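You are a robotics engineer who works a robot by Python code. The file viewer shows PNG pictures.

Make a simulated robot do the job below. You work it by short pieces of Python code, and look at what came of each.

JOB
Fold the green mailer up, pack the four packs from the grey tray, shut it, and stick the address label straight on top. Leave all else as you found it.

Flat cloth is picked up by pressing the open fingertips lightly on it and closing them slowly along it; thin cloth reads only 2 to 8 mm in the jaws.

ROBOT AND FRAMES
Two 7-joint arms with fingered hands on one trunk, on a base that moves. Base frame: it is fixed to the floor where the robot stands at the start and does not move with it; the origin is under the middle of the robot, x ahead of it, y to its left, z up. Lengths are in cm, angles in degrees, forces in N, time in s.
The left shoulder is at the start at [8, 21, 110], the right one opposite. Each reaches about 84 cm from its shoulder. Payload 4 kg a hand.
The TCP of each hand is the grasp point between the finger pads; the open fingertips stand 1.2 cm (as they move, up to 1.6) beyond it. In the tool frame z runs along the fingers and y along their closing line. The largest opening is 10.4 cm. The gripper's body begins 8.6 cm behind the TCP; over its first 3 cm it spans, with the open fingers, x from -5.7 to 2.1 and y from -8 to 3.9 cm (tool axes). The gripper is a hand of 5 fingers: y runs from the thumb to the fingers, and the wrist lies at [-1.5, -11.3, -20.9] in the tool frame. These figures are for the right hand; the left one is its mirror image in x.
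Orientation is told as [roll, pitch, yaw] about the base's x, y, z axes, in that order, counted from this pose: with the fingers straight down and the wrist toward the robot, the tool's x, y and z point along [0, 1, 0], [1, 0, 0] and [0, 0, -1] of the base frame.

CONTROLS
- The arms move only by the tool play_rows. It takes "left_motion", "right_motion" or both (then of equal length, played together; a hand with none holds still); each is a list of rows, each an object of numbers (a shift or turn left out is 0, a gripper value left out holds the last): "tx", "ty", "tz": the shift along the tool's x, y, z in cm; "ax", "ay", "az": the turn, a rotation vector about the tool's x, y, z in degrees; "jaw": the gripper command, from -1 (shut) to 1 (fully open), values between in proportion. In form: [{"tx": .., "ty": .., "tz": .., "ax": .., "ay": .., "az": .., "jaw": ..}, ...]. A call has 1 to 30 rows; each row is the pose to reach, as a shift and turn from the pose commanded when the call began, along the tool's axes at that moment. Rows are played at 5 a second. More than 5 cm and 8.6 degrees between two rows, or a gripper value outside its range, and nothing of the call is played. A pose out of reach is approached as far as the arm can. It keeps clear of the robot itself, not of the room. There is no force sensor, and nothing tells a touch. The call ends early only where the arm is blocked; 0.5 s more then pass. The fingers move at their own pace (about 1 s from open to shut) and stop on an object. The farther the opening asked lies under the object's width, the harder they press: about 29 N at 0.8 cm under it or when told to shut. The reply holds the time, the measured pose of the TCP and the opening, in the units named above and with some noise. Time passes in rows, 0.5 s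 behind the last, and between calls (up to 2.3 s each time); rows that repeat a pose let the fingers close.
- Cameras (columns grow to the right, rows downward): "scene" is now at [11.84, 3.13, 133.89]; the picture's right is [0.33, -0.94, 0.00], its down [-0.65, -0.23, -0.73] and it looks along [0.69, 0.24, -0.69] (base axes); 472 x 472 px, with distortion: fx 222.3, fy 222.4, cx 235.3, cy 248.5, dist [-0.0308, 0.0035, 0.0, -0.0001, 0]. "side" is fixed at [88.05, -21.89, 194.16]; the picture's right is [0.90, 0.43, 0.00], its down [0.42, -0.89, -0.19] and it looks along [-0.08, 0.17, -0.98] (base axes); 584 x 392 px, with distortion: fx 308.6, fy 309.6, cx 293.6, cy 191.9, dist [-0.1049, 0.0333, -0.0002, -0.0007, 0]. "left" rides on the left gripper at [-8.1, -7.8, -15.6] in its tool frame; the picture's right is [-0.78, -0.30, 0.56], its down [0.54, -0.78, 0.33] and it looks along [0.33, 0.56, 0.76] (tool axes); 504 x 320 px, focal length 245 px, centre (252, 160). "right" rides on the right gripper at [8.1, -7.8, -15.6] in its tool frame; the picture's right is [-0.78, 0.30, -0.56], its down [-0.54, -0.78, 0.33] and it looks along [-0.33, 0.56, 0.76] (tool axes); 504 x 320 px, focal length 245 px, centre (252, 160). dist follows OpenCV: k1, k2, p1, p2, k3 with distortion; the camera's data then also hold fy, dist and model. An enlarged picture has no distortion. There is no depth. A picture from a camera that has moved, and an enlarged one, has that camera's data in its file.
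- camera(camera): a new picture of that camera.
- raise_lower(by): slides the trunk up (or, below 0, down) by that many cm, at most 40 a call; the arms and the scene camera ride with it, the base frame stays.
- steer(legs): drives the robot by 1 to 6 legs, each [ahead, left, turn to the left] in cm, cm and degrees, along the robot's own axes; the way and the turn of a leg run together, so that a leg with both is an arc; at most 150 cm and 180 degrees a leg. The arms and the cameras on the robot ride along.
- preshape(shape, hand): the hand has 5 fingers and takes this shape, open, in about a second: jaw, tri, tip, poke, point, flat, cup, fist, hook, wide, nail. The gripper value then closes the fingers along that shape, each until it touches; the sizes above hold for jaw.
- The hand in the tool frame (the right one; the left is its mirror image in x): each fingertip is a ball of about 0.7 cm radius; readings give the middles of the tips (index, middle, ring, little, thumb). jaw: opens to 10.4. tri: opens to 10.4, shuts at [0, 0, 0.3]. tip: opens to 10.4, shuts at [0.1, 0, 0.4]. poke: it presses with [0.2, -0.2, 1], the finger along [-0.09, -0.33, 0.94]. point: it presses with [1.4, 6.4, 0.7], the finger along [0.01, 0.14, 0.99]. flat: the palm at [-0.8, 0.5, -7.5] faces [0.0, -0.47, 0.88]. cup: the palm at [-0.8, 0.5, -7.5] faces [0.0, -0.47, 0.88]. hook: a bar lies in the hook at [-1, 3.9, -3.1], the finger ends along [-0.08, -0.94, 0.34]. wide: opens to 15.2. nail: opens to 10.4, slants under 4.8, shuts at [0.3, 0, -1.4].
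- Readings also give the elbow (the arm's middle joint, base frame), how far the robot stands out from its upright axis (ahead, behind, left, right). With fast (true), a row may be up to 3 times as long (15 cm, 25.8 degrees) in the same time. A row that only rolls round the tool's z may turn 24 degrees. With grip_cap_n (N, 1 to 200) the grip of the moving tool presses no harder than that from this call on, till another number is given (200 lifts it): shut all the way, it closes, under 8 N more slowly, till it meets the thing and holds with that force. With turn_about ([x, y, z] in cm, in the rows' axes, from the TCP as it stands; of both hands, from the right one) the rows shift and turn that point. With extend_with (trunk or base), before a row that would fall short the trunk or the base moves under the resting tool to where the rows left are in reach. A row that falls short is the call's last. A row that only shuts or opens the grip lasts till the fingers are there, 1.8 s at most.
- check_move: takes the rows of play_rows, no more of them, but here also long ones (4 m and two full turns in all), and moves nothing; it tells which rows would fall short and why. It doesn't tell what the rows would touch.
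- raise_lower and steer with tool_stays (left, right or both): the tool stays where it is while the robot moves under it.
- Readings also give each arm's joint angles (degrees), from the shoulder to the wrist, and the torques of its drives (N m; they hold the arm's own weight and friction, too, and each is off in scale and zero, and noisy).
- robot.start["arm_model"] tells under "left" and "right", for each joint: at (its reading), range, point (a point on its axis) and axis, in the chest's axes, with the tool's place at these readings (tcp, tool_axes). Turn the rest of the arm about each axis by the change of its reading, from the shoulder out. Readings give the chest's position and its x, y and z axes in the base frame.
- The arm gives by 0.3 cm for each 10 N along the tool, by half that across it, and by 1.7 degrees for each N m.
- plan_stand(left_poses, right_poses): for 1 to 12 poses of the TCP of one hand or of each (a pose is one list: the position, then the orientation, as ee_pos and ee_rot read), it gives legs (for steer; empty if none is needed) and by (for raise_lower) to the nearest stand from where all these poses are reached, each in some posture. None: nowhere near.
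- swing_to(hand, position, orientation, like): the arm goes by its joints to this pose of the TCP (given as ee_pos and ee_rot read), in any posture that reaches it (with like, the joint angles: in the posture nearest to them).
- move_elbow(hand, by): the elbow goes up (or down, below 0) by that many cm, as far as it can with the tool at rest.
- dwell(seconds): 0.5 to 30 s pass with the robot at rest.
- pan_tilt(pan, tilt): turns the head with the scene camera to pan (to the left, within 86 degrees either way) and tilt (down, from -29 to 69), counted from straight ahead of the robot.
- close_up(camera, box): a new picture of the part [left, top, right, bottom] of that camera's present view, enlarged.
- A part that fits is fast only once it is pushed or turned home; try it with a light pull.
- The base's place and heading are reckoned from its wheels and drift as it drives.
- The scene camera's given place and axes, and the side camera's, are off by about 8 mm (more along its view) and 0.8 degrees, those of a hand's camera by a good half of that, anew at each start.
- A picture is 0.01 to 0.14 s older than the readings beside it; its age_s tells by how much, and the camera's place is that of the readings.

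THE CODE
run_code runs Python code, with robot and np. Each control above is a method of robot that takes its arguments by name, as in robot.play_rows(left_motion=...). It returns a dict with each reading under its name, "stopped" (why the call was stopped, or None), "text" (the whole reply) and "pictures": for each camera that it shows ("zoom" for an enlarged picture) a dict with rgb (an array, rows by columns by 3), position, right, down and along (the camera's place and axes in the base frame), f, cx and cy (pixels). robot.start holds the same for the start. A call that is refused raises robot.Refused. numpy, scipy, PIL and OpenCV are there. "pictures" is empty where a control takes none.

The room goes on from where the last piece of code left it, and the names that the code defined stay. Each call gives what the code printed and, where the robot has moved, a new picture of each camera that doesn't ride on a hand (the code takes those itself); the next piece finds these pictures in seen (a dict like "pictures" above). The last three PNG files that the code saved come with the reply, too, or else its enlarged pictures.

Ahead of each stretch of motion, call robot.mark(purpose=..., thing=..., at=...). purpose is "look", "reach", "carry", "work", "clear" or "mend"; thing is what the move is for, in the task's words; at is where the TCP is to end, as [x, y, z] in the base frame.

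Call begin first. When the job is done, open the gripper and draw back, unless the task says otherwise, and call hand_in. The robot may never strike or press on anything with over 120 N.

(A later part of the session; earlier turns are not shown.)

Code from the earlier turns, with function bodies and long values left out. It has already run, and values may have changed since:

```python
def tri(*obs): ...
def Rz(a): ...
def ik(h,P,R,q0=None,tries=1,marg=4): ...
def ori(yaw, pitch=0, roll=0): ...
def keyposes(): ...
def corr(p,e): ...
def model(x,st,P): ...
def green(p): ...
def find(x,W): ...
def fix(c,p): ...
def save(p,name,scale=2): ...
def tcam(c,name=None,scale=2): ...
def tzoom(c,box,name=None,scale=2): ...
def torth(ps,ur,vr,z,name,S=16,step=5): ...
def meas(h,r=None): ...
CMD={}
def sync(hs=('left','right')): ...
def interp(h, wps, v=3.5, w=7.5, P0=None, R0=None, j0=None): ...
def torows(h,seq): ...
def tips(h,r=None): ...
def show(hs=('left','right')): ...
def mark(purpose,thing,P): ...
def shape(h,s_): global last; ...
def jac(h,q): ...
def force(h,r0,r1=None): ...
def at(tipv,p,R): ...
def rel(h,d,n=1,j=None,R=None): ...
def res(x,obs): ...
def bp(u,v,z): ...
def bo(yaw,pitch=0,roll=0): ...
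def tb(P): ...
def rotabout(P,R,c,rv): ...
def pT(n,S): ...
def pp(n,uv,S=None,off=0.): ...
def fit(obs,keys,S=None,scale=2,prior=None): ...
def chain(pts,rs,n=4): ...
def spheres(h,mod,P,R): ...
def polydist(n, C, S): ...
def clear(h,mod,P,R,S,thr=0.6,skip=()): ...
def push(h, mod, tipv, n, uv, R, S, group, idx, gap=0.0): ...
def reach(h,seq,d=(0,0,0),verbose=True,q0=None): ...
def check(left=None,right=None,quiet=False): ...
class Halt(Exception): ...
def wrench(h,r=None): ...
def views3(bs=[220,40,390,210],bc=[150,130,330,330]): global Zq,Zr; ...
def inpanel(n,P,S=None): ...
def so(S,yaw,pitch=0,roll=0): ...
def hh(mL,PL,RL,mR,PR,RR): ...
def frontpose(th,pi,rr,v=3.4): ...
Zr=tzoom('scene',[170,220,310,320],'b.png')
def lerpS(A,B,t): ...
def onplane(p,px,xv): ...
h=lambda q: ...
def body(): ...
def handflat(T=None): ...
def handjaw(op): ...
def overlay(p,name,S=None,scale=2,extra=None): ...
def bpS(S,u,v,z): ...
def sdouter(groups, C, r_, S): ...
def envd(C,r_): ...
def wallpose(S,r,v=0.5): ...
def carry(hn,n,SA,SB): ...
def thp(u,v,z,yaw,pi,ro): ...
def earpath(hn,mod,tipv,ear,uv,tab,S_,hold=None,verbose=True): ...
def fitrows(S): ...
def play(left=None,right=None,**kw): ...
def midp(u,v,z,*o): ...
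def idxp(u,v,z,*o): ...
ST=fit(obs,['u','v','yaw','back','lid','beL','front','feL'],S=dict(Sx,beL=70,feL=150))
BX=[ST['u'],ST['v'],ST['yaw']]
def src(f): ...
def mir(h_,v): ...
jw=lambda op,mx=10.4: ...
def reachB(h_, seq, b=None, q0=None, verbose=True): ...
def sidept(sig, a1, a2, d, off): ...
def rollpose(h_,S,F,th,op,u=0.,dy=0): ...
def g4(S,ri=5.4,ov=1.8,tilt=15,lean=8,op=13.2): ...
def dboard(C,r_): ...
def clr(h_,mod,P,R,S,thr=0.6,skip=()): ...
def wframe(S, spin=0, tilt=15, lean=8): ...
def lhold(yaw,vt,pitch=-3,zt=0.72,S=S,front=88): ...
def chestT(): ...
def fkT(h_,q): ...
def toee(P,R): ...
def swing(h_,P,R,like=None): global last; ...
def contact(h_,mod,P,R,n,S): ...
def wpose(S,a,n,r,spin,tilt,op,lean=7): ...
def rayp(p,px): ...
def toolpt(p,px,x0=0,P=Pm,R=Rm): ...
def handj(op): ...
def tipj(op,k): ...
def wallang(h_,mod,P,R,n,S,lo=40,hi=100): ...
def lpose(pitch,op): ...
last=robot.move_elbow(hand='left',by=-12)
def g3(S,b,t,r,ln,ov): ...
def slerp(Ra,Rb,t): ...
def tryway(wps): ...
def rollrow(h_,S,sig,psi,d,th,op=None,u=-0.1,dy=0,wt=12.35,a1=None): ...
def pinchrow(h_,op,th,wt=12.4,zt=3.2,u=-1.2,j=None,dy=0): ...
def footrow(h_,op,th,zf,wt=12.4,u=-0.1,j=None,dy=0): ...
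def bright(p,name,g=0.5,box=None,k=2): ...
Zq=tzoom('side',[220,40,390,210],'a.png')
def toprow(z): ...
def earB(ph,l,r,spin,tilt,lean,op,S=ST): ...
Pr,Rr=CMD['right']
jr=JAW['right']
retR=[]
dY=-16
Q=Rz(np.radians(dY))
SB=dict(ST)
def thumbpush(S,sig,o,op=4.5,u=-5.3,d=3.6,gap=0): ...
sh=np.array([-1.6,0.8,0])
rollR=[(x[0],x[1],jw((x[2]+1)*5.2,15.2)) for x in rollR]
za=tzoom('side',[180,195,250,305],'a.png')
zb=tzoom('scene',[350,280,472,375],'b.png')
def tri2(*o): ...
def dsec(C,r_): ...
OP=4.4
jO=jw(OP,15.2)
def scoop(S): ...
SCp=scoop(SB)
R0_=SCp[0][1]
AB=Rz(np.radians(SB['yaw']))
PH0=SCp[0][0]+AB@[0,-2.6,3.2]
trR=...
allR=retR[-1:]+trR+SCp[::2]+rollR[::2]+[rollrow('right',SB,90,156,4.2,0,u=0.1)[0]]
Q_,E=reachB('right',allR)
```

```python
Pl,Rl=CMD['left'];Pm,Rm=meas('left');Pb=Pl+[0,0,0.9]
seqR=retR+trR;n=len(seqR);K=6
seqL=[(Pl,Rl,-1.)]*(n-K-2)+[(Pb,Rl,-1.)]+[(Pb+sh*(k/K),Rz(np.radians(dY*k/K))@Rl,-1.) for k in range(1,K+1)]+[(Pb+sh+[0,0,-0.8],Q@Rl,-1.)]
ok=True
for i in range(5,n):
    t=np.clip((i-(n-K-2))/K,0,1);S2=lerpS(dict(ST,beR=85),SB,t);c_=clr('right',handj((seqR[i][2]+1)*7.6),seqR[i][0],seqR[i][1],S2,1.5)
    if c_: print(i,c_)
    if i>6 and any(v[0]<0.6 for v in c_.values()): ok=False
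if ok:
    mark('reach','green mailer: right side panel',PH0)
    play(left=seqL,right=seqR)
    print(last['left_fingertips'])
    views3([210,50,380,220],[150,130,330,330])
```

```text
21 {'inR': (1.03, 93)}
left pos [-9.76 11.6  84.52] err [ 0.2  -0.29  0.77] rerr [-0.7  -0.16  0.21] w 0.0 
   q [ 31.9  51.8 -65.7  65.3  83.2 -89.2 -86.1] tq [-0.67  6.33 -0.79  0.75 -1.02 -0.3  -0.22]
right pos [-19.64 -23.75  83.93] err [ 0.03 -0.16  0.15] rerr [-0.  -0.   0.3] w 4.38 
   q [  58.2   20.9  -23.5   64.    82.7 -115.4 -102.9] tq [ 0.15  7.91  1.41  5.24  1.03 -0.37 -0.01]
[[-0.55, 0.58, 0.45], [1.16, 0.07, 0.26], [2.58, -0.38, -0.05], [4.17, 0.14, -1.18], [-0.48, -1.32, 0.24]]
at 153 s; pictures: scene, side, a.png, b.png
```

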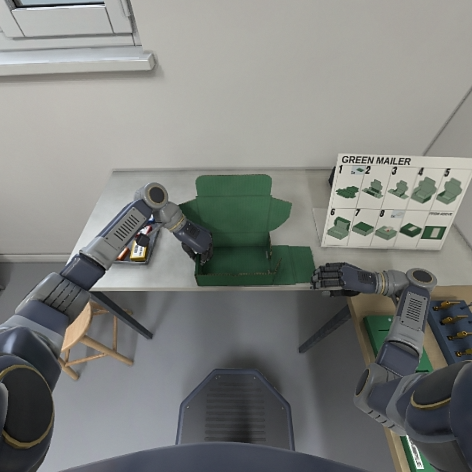

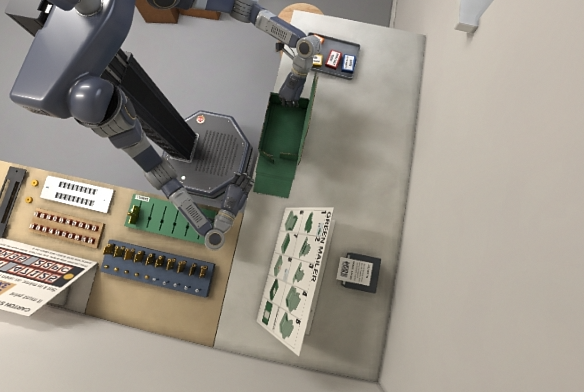

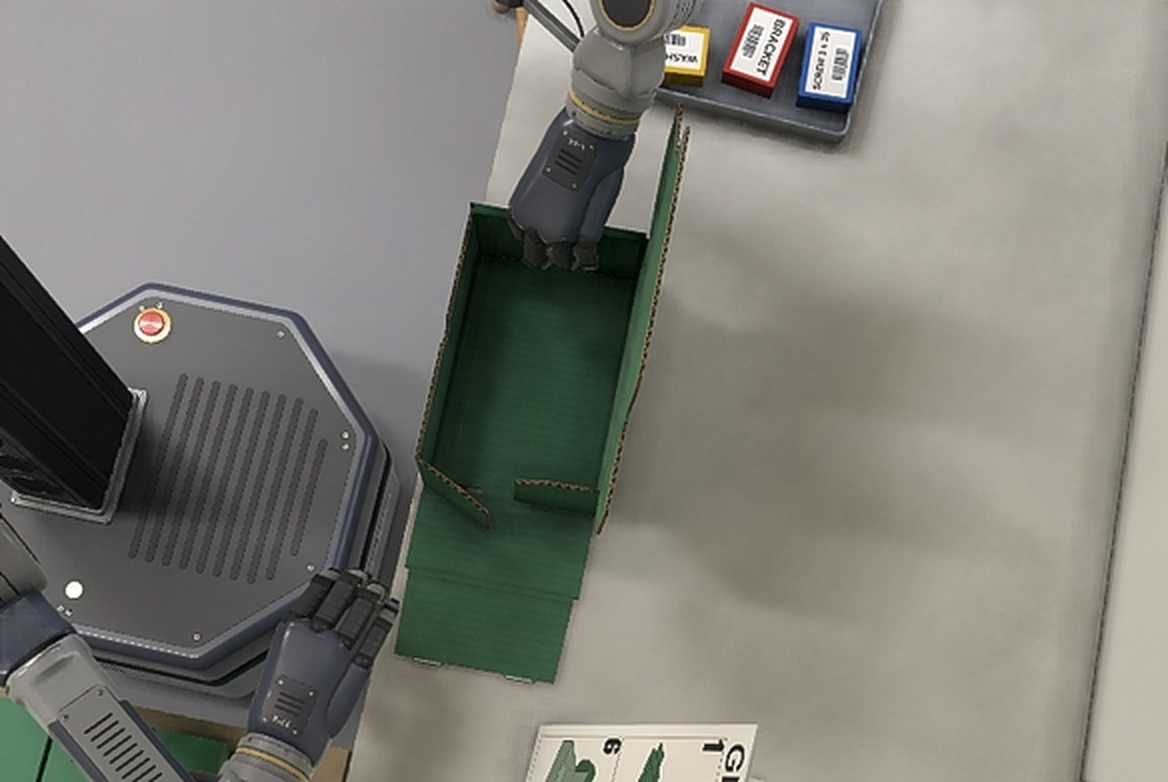

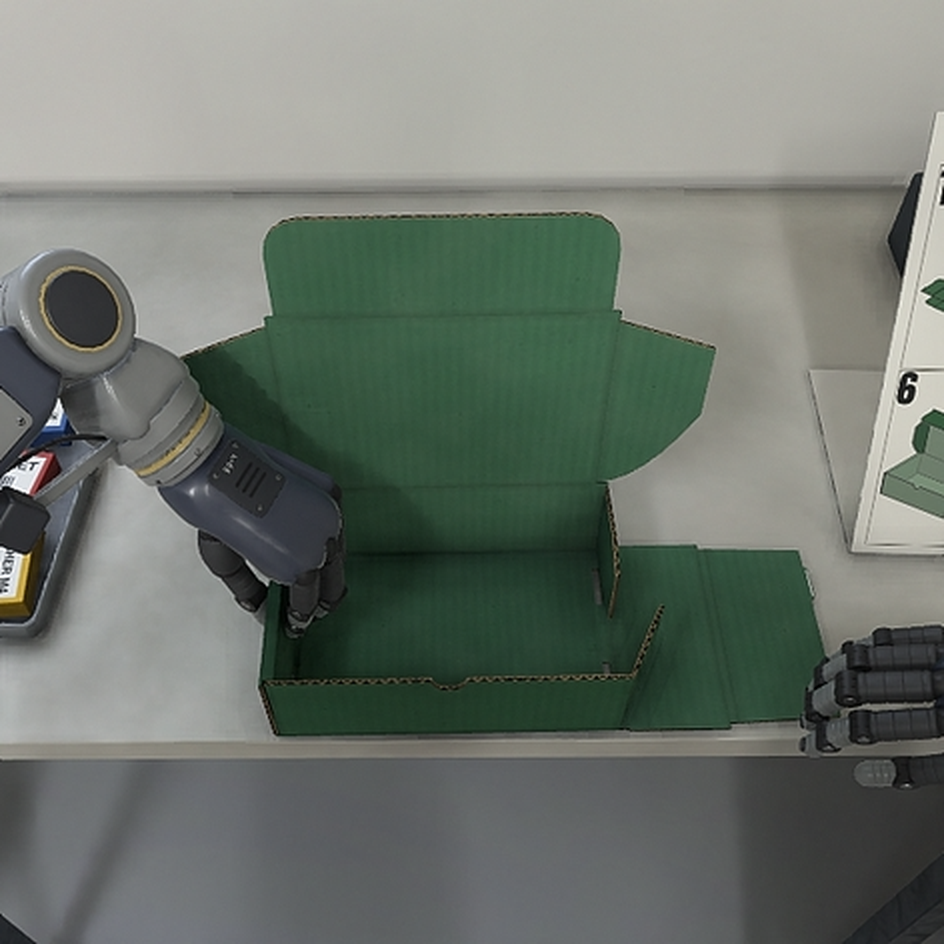

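```python
obs=[(Zq,(555,683),'inR',(6.75,-26.05)),(Zq,(395,654),'inR',(-6.8,-26.05)),(Zq,(470,203),'sideL',(-7.45,18.55)),(Zq,(648,235),'sideL',(7.4,18.55)),(Zq,(680,107),'wingL',(25.8,16.5)),(Zq,(580,599),'sideR',(7.4,-18.55)),
(Zr,(715,348),'wingR',(25.8,-16.5)),(Zr,(607,482),'back',(14.35,-11.2)),(Zr,(635,676),'front',(-14.45,-11.2)),(Zr,(262,682),'front',(-14.45,11.2)),(Zq,(418,458),'front',(-14.45,-11.2)),(Zq,(517,481),'beR',(12.55,-18.1)),(Zr,(663,606),'feR',(-12.7,-18.1)),(Zq,(487,512),'feR',(-12.7,-18.1)),(Zr,(798,551),'inR',(6.75,-26.05))]
ST.update(beR=93,feR=60);ST.update(fit(obs,['u','v','yaw','back','lid','front','beR','feR']));BX[:]=[ST['u'],ST['v'],ST['yaw']];A=Rz(np.radians(BX[2]))
ST['lid']=0;ST['back']=85
OQ=1.0;mq=handj(OQ);jq=jw(OQ,15.2);EF=[]
for ph,l,r,o in ((60,3.6,4.6,(78,36)),(84,3.3,4.6,(74,33)),(108,3.5,4.7,(71,30)),(130,3.9,4.7,(68,27)),(150,4.3,4.7,(66,25)),(165,4.5,4.7,(65,24)),(175,4.5,4.7,(65,24))):
    S2=dict(ST,feR=ph,front=ST['front'] if ph<140 else 86);R=so(ST,*o)
    P=push('right',mq,tipj(OQ,'i'),'feR',(-7.4-r,-11.2-l),R,S2,['feR'],np.arange(26,len(mq)));EF.append((P,R,jq))
    print(ph,tb(P+R@tipj(OQ,'i')).round(1),contact('right',mq,P,R,'feR',S2),clr('right',mq,P,R,S2,0.9))
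reachB('right',EF)
```

```text
{'u': -8.82, 'v': 0.46, 'yaw': 1.22, 'back': 85.2, 'lid': 0.39, 'front': 90.7, 'beR': 90.13, 'feR': 64.85} res [-0.6 -0.2  0.7 -0.9  1.8  0.4 -2.1 -1.2  2.9 -1.3 -1.2 -0.7 -0.5  3.3  0.2  0.4 -1.3 -0.5  5.1  0.7 -0.9  0.1  0.5  0.1 -0.2 -1.4 -0.3  0.8 -1.4
 -0.6]
60 [ -5.1 -14.5   4.5] (64, array([-12.4, -18.1,  -0.8]), True) {'feR': (-0.01, 64)}
84 [ -4.1 -12.4   4.5] (38, array([-12. , -14.5,  -0.8]), True) {'feR': (-0.0, 38)}
108 [ -3.7 -10.9   4.6] (35, array([-13.7, -14.5,  -0.9]), True) {'feR': (0.02, 35)}
130 [-3.7 -9.5  4.6] (34, array([-14.3, -15. ,  -0.9]), False) {'feR': (0.03, 34), 'beR': (0.03, 77)}
150 [-4.8 -7.9  4.8] (35, array([-13.7, -15.6,  -0.9]), True) {'feR': (0.03, 35)}
165 [-5.4 -7.2  4.7] (88, array([-12.8, -11.1,  -1. ]), False) {'front': (-0.0, 88), 'feR': (-0.0, 88)}
175 [-5.3 -6.9  4.8] (87, array([-13.3, -10.7,  -0.9]), False) {'front': (0.01, 87), 'feR': (0.01, 87)}
right err [0. 0. 0. 0. 0. 0. 0.] q0 [ 44.  21. -27.  69.  82. -98. -94.] qN [ 33.   7. -25.  94.  61. -81. -73.]
at 153 s; pictures: none, as the robot has not moved
```

```python
EF=[]
for ph,l,r,o in ((63,3.5,4.6,(78,36)),(86,3.2,4.6,(73,33)),(110,3.3,4.7,(70,30)),(133,3.6,4.7,(71,27)),(152,4.1,4.7,(77,25)),(166,4.4,4.7,(84,24)),(175,4.5,4.7,(88,24))):
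    S2=dict(ST,feR=ph,front=ST['front'] if ph<140 else 85.5);R=so(ST,*o)
    P=push('right',mq,tipj(OQ,'i'),'feR',(-7.4-r,-11.2-l),R,S2,['feR'],np.arange(26,len(mq)));EF.append((P,R,jq))
    print(ph,tb(P+R@tipj(OQ,'i')).round(1),contact('right',mq,P,R,'feR',S2),clr('right',mq,P,R,S2,0.9))
piv=meas('left')[0]*[1,1,0]
def turn(x,a): Q_=Rz(np.radians(a));return (Q_@(x[0]-piv)+piv,Q_@x[1],x[2])
def turnS(S,a):
    c=Rz(np.radians(a))@(np.array([S['u'],S['v'],0])-piv)+piv;return dict(S,u=c[0],v=c[1],yaw=S['yaw']+a)
SB=turnS(dict(ST,feR=92,front=86),-9.5);print(SB['u'],SB['v'],pp('inR',[(-6.8,-26.05)],SB))
Pr,Rr=CMD['right']
ap=interp('right',[(Pr+[1.5,1.5,2.4],slerp(Rr,EF[0][1],0.3),jw(2.7,15.2)),(EF[0][0]+A@[0,-1.6,0.2],EF[0][1],jq)],v=3.8)
print([clr('right',handj(2),x[0],x[1],ST,0.9) for x in ap])
pull=[turn(EF[-1],a) for a in (-2.5,-5,-7.5,-9.5)]
rt=[]
for i,dz in ((5,0.1),(4,0.3),(3,0.6),(2,1.1),(1,1.6)):
    x=turn(EF[i],-9.5);R=so(SB,84,25);rt.append((at(tipj(OQ,'i'),x[0]+x[1]@tipj(OQ,'i')+[0,0,dz],R),R,jq))
for x in rt: print(tb(x[0]).round(1),clr('right',mq,x[0],x[1],SB,0.9,skip=('feR',)))
```

```text
63 [ -4.9 -14.2   4.5] (64, array([-12.4, -18. ,  -0.8]), True) {'feR': (0.01, 64)}
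86 [ -4.2 -12.2   4.5] (38, array([-12. , -14.4,  -0.8]), True) {'feR': (0.0, 38)}
110 [ -3.9 -10.9   4.6] (35, array([-13.7, -14.3,  -0.9]), True) {'feR': (0.01, 35)}
133 [-4.  -9.5  4.6] (34, array([-14.3, -14.7,  -0.9]), False) {'feR': (0.02, 34), 'beR': (0.01, 77)}
152 [-5.1 -8.   4.8] (35, array([-13.7, -15.3,  -0.9]), True) {'feR': (-0.01, 35)}
166 [-5.9 -7.1  4.7] (35, array([-13.7, -15.7,  -0.9]), True) {'feR': (-0.0, 35)}
175 [-6.5 -6.8  4.7] (35, array([-13.7, -15.7,  -0.9]), True) {'front': (0.38, 34), 'feR': (0.0, 35)}
-10.673103364469334 0.4628141108130581 [[-21.15 -24.34  80.2 ]]
[{}, {}, {}]
[-8.6 -7.4  4.7] {}
[-7.9 -8.4  4.9] {}
[ -7.1 -10.    5. ] {'beR': (0.43, 77)}
[ -7.3 -11.4   5.5] {'beR': (0.75, 64)}
[ -7.8 -12.7   5.9] {}
at 153 s; pictures: none, as the robot has not moved
```

```python
Pl,Rl=CMD['left']
seqR=ap+EF+[EF[-1]]+pull
seqL=[(Pl,Rl,-1.)]*(len(ap)+len(EF)+1)+[(Pl+[0,0,0.2],Rl,-1.)]*len(pull)
mark('mend','green mailer: right front ear, turn the box',pull[-1][0])
play(left=seqL,right=seqR)
print(last['left_fingertips'],last['right_fingertips'])
views3([210,50,380,220],[150,130,330,330])
```

```text
left pos [-9.94 11.78 84.54] err [ 0.01 -0.11  0.59] rerr [-0.43  0.27 -0.5 ] w 0.0 
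   q [ 31.8  51.8 -65.8  65.4  83.3 -89.6 -86.3] tq [ 0.82  8.47  2.03  1.72 -0.71  0.78 -0.2 ]
right pos [-17.48  -6.68  84.77] err [ 0.25 -0.   -0.08] rerr [-0.28  0.14 -0.18] w 1.11 
   q [ 38.4   8.5 -32.   93.1  65.1 -91.4 -78.9] tq [-0.52  3.99  0.13  6.61  1.35 -0.3   0.01]
[[-0.49, 0.61, 0.38], [1.27, 0.22, 0.25], [2.8, -0.17, -0.18], [4.17, 0.14, -1.18], [-0.37, -1.34, 0.17]] [[0.53, 1.21, 0.28], [-1.09, 1.2, 0.31], [-2.66, 1.32, -0.04], [-4.12, 1.4, -1.23], [-0.1, -1.35, 0.33]]
at 157 s; pictures: scene, side, a.png, b.png
```

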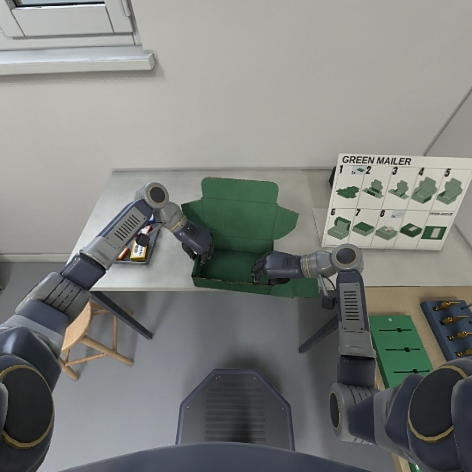

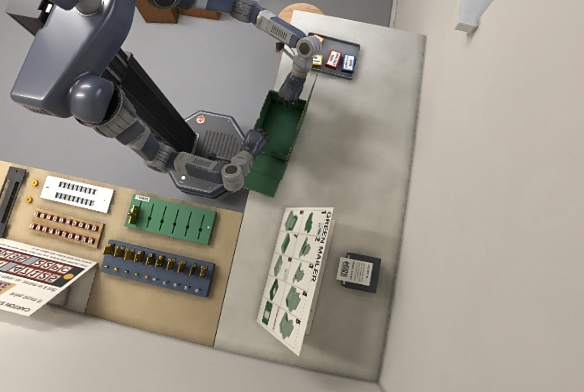

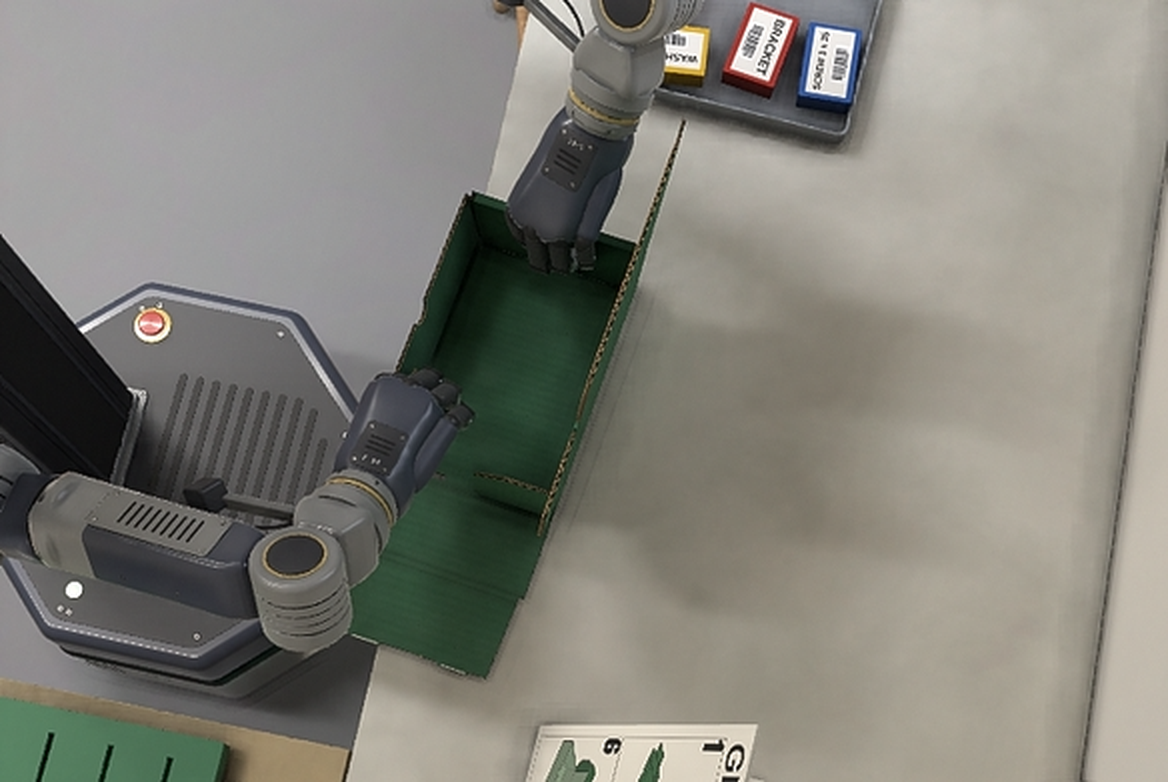

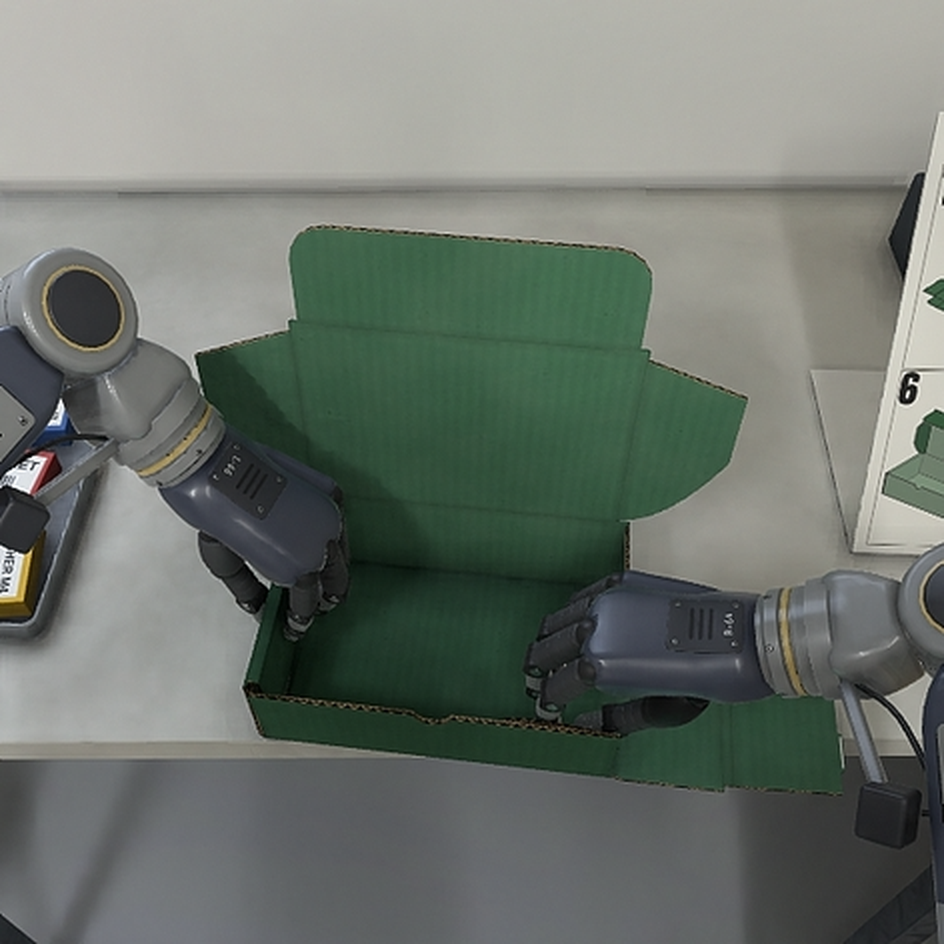

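```python
obs=[(Zq,(486,679),'inR',(6.75,-26.05)),(Zq,(474,192),'sideL',(-7.45,18.55)),(Zq,(684,120),'wingL',(25.8,16.5)),(Zq,(525,599),'sideR',(7.4,-18.55)),
(Zr,(747,399),'wingR',(25.8,-16.5)),(Zr,(195,355),'wingL',(25.8,16.5)),(Zr,(628,522),'back',(14.35,-11.2)),(Zr,(617,736),'front',(-14.45,-11.2)),(Zr,(248,694),'front',(-14.45,11.2)),(Zr,(262,735),'front',(-7.4,11.2)),(Zr,(619,778),'front',(-7.4,-11.2)),(Zq,(474,474),'beR',(12.55,-18.1)),(Zr,(724,791),'sideR',(-7.45,-18.55)),(Zr,(838,794),'inR',(-6.8,-26.05)),(Zr,(834,699),'inR',(6.75,-26.05))]
ST.update(SB);ST.update(fit(obs,['u','v','yaw','back','front','beR','sideR','rimR']));BX[:]=[ST['u'],ST['v'],ST['yaw']];A=Rz(np.radians(BX[2]))
overlay(Zr,'b.png',dict(ST,feR=175));overlay(Zq,'a.png',dict(ST,feR=175))
```

```text
{'u': -10.93, 'v': 0.31, 'yaw': -7.6, 'back': 84.78, 'front': 87.51, 'beR': 90.76, 'sideR': -7.1, 'rimR': -7.72} res [ -2.7   2.3  -2.9   1.2   1.9   6.7  -6.4   1.8   3.9   6.7   8.6  -1.    4.2   4.7   6.    2.    3.7  -0.9   7.9   3.5 -10.3   2.7  -2.1  -0.8
  -3.8   9.9 -12.8  22.6 -21.8 -58.4]
at 157 s; pictures: b.png, a.png
```

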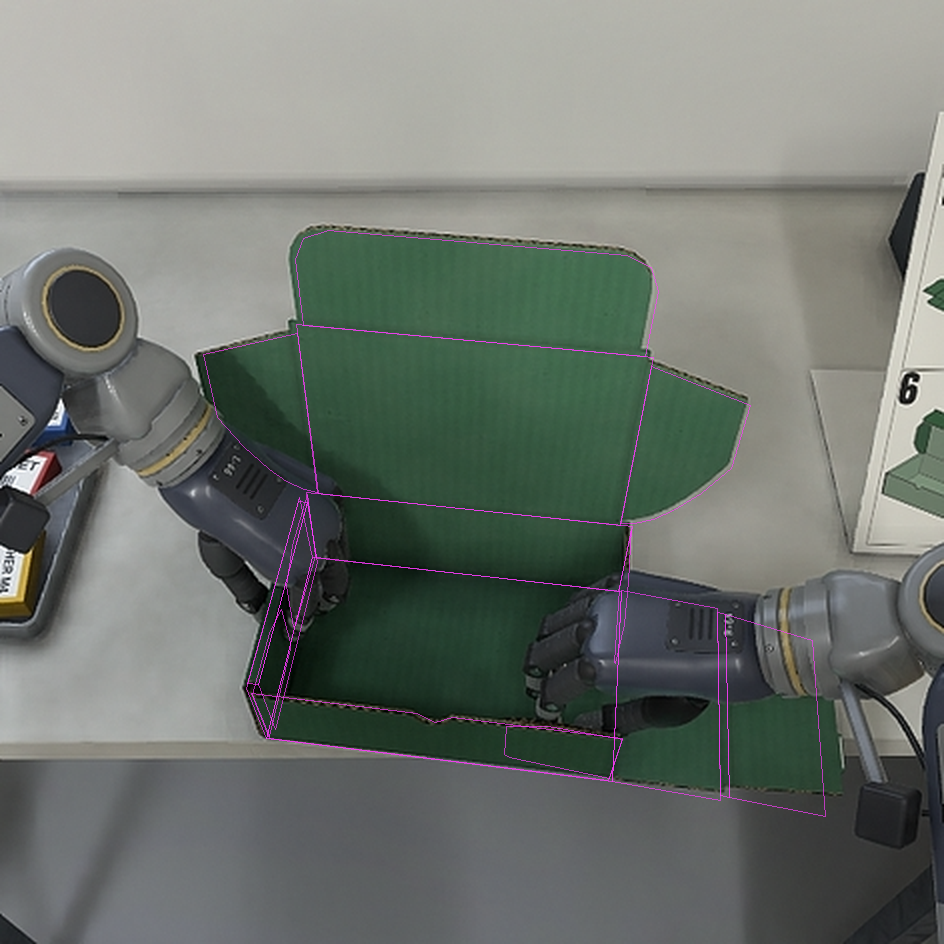

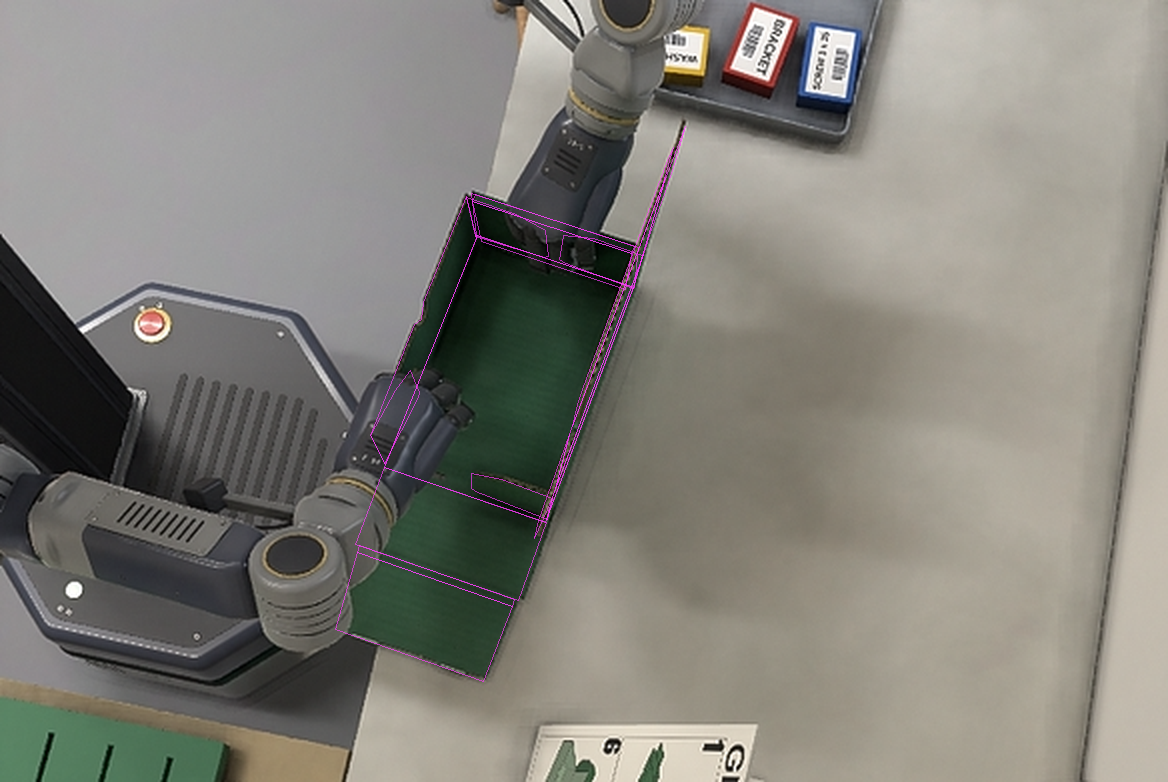

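```python
ST.update(sideR=0,rimR=0);ST.update(fit(obs[:-1],['u','v','yaw','back','front','beR','sideR']));BX[:]=[ST['u'],ST['v'],ST['yaw']];A=Rz(np.radians(BX[2]))
_=fit(obs[:-1],['u','v','yaw','back','front','beR','sideR','tilt','z','roll'])
overlay(Zr,'b.png',dict(ST,feR=175))
z1=tzoom('side',[268,85,320,125],'a.png');bright(z1,'a.png',0.6)
```

```text
{'u': -10.7, 'v': 0.5, 'yaw': -6.85, 'back': 85.28, 'front': 85.95, 'beR': 88.96, 'sideR': -1.24} res [  1.4  -0.7  -1.9   0.2   1.    2.3  -0.9  -1.2  -1.8   2.8   2.6   0.5  -0.3   0.8   4.3  -0.5   1.4   1.    6.5   2.6 -11.7  -2.5   1.4   0.5
  -2.5  -1.    0.7   0.7]
{'u': -10.76, 'v': 0.45, 'yaw': -6.98, 'back': 86.2, 'front': 84.22, 'beR': 88.44, 'sideR': -3.24, 'tilt': -0.63, 'z': 80.51, 'roll': -0.4} res [ -0.   -0.4  -1.5  -1.6   0.1   0.4  -2.2  -1.2  -1.3   0.7   0.9   0.1   0.6  -0.6   4.9  -0.7  -0.2   0.9   6.2   0.9 -10.3  -4.3  -0.3  -0.1
  -1.1  -1.3   1.5   2. ]
at 157 s; pictures: b.png, a.png
```

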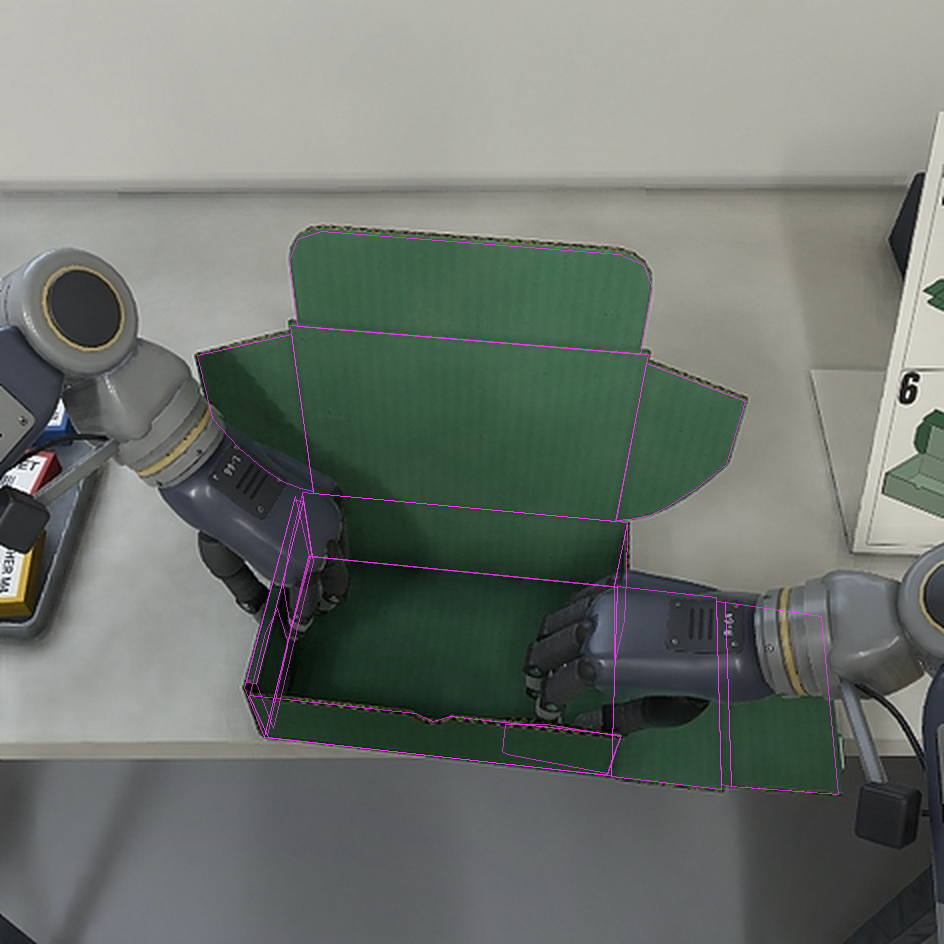

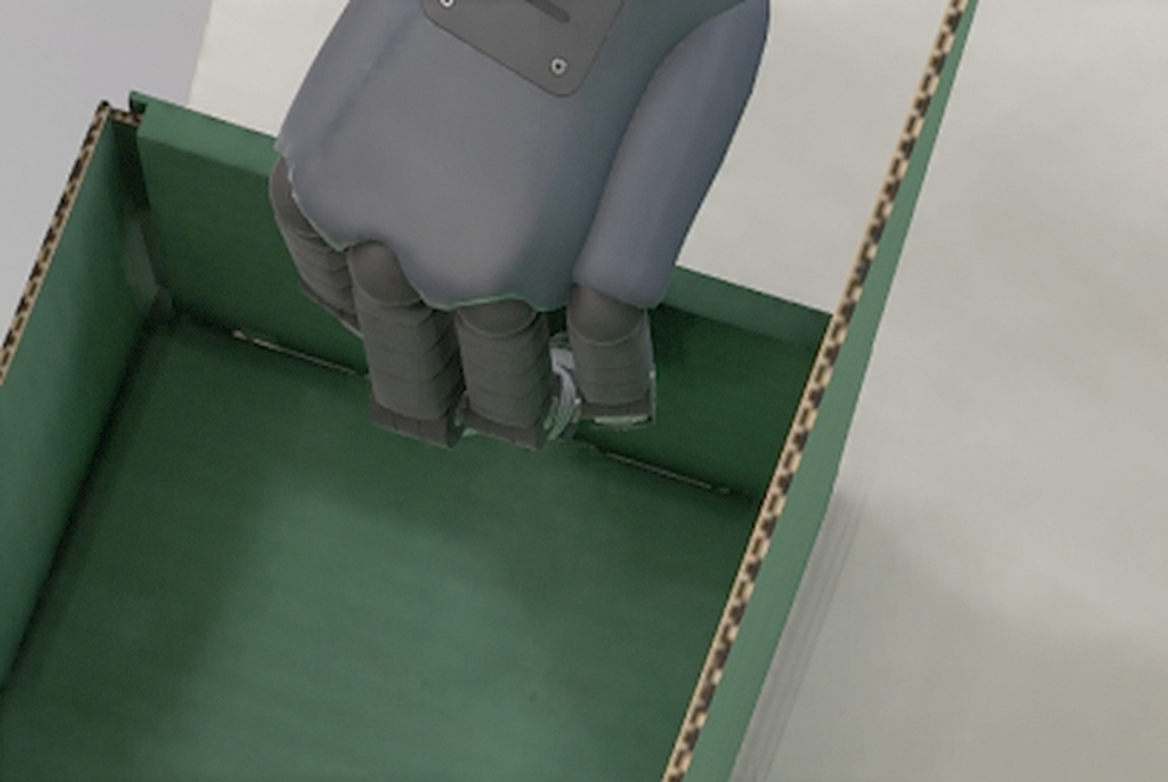

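```python
ST.update(sideR=0,feR=92,beR=90)
rt=[]
for i,d in ((5,(0,0,0.1)),(4,(0,0,0.4)),(3,(-0.15,0,1.0)),(2,(-0.2,0,1.5)),(1,(-0.2,0.2,2.0))):
    x=turn(EF[i],-9.0);R=so(ST,84,25);rt.append((at(tipj(OQ,'i'),x[0]+x[1]@tipj(OQ,'i')+A@np.array(d),R),R,jq))
rt.append((rt[-1][0]+A@[-0.5,-1.6,1.6],rt[-1][1],jq))
SCp=scoop(ST);R0_=SCp[0][1]
PH0=SCp[0][0]+A@[0,-2.3,-0.6]
tr2=interp('right',[(rt[-1][0]+A@[-0.8,-5,0.3],slerp(rt[-1][1],R0_,0.4),jw(2.6,15.2)),(PH0+A@[0,-0.3,3.4],R0_,jO),(PH0,R0_,jO)],v=4.3,w=8,P0=rt[-1][0],R0=rt[-1][1],j0=jq)
for x in rt+tr2:
    m_=handj((x[2]+1)*7.6);print(tb(x[0]).round(1),clr('right',m_,x[0],x[1],ST,0.9),round(dsec(*spheres('right',m_,x[0],x[1])),1))
Pl,Rl=CMD['left']
mark('reach','green mailer: right side panel',PH0)
play(left=[(Pl+[0,0,-0.25],Rl,-1.)],right=rt+tr2)
views3([210,50,380,220],[150,130,330,330])
pr=tcam('right','c.png')
```

```text
0 [-19.1 -23.5  78.4] wrist [-21. -44.  89.] {'inR': (-0.01, 89)} 2.9
10 [-19.  -23.4  81.1] wrist [-21. -44.  91.] {'inR': (-0.02, 89)} 5.6
22 [-18.6 -22.6  84.1] wrist [-20. -43.  94.] {'inR': (0.02, 89)} 8.5
35 [-18.2 -21.   87. ] wrist [-20. -41.  97.] {'inR': (0.02, 93)} 11.8
48 [-17.8 -18.9  89.1] wrist [-19. -39. 100.] {'inR': (0.02, 93)} 14.7
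61 [-17.2 -16.3  90.7] wrist [-19. -36. 103.] {'inR': (0.02, 93)} 17.3
74 [-16.7 -13.5  91.6] wrist [-18. -32. 105.] {'inR': (0.02, 93)} 19.6
84 [-16.2 -11.2  91.8] wrist [-17. -29. 106.] {'inR': (0.02, 93)} 21.5
91 [-15.9  -9.6  91.8] wrist [-17. -27. 107.] {'inR': (0.02, 93)} 22.5
[-5.4 -8.4  4.7] {'feR': (-0.9, 89)} 15.6
[-4.6 -9.3  5. ] {'feR': (-0.86, 91)} 15.6
[ -3.7 -10.8   5.4] {'feR': (-0.17, 93), 'beR': (0.85, 77)} 15.5
[ -3.7 -12.2   5.9] {'feR': (-0.81, 51)} 15.5
[ -4.  -13.3   6.3] {'feR': (0.09, 37)} 15.6
[ -4.5 -14.9   7.9] {} 16.6
[ -4.9 -17.4   8.1] {} 14.7
[ -5.3 -19.9   8.2] {} 12.7
[ -5.4 -22.7   5.6] {} 8.4
[ -5.4 -25.4   3.1] {'inR': (0.77, 93)} 4.1
[ -5.4 -25.1  -0.3] {'inR': (0.63, 38)} 2.1
left pos [-9.94 11.78 84.51] err [ 0.01 -0.11  0.81] rerr [-0.54 -0.01 -0.29] w 0.0 
   q [ 31.8  51.7 -65.7  65.3  83.2 -89.5 -86.5] tq [-0.09  6.77  0.51  0.34 -1.27  0.72 -0.21]
right pos [-19.06 -23.78  79.95] err [ 0.03 -0.02 -0.03] rerr [-0.04 -0.29  0.48] w 4.29 
   q [  54.9   23.6  -22.9   53.    79.9 -113.3 -112. ] tq [ 0.82  7.73  0.96  5.88  1.01 -0.48 -0.01]
at 159 s; pictures: scene, side, a.png, b.png, c.png
```

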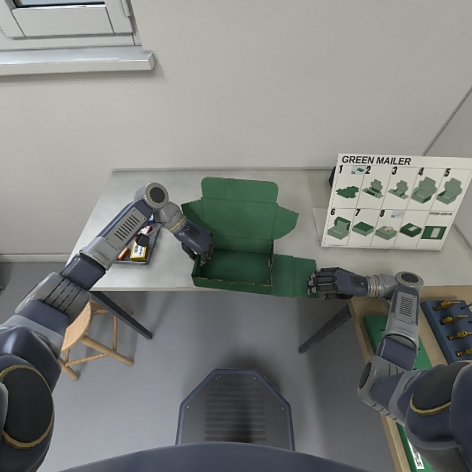

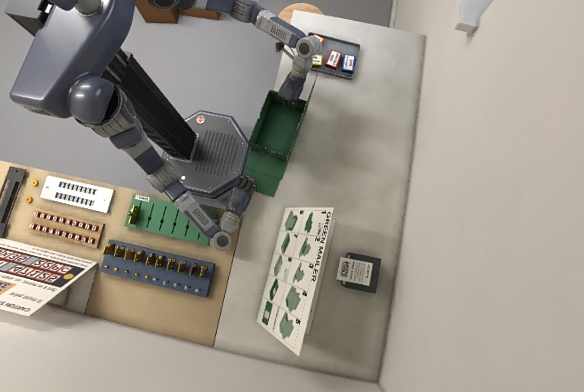

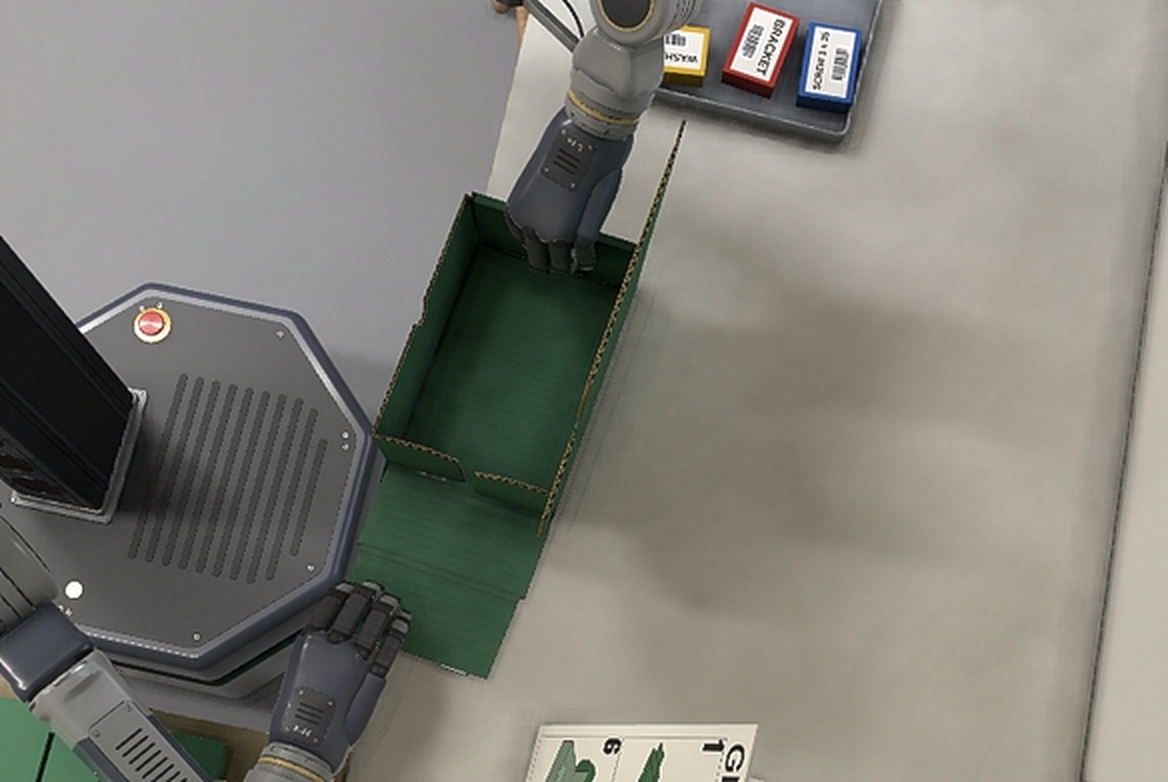

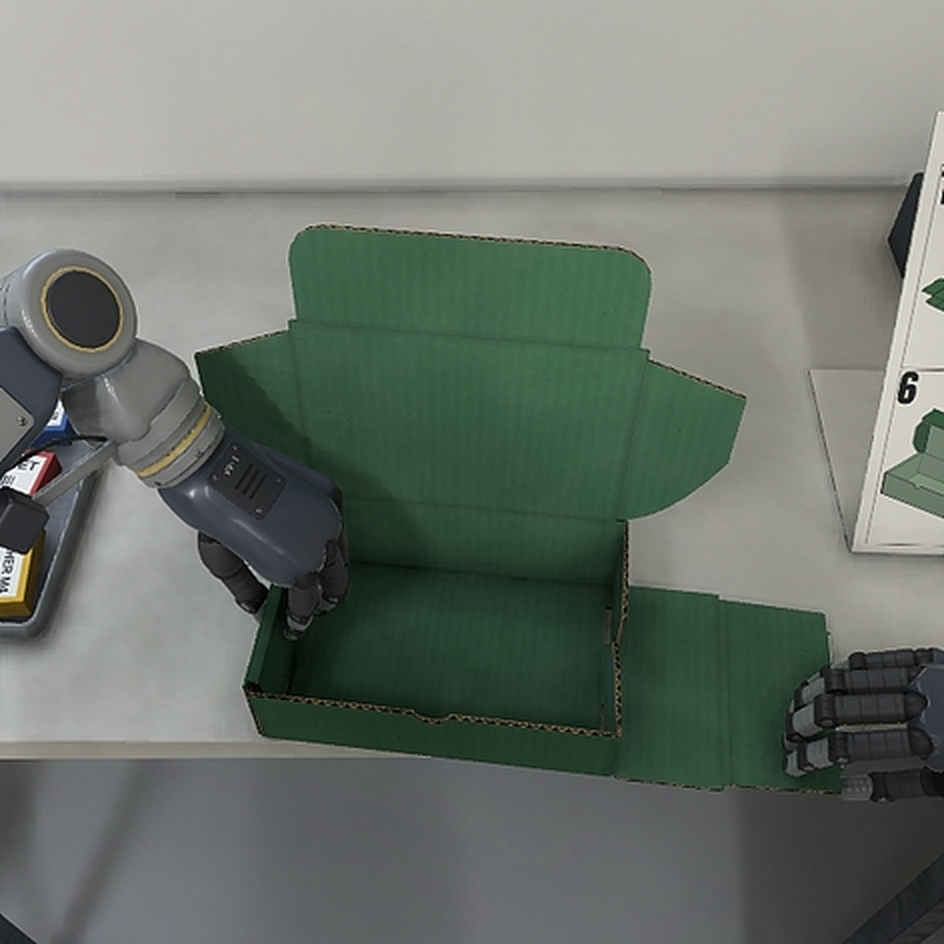

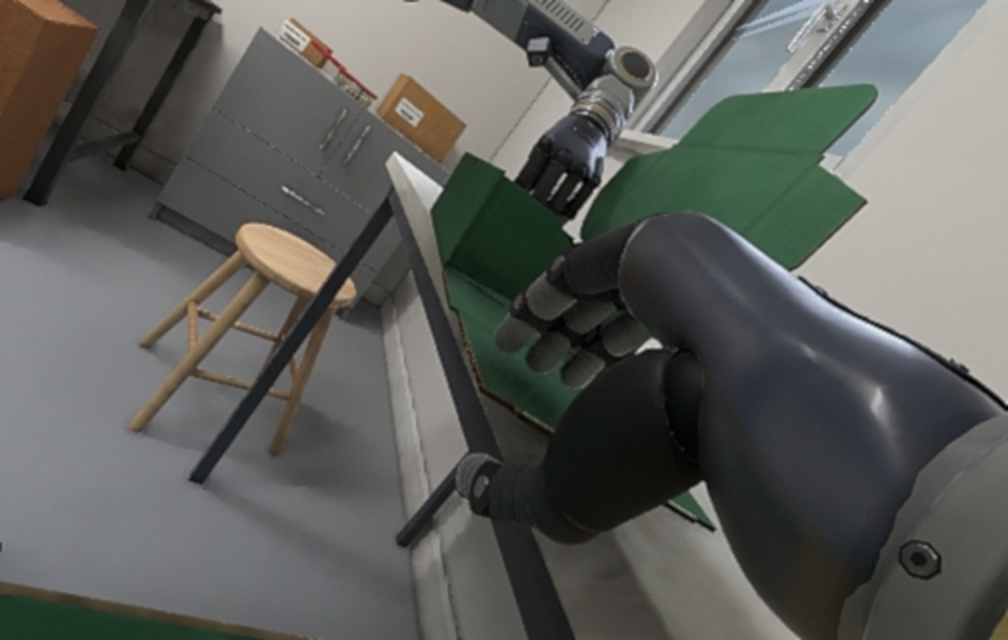

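```python
seq=[(SCp[0][0]+[0,0,-0.45],SCp[0][1],jO)]+SCp[1:]
mark('work','green mailer: right side wall',seq[-1][0])
r1=last
play(right=seq)
print(last['right_fingertips']);show(['left'])
views3([210,50,380,220],[150,130,330,330])
pr=tcam('right','c.png')
```

```text
right pos [-15.3   -7.16  93.35] err [ 0.24 -0.01 -0.1 ] rerr [-0.32 -0.13  0.36] w 4.34 
   q [ 36.2  19.9 -31.2  95.8  75.3 -94.5 -67.2] tq [ 0.17  6.15  1.14  5.91  1.26  0.76 -0.15]
[[0.61, 2.92, 0.4], [-1.09, 2.88, 0.41], [-2.77, 3.05, -0.02], [-4.22, 3.09, -1.18], [-0.04, -3.01, 0.36]]
left pos [-9.92 11.76 84.5 ] err [ 0.04 -0.13  0.8 ] rerr [-0.54 -0.01 -0.29] w 0.0 
   q [ 31.8  51.7 -65.7  65.2  83.1 -89.4 -86.5] tq [ 0.28  6.63  0.28  0.43 -1.22  0.5  -0.21]
at 162 s; pictures: scene, side, a.png, b.png, c.png
```

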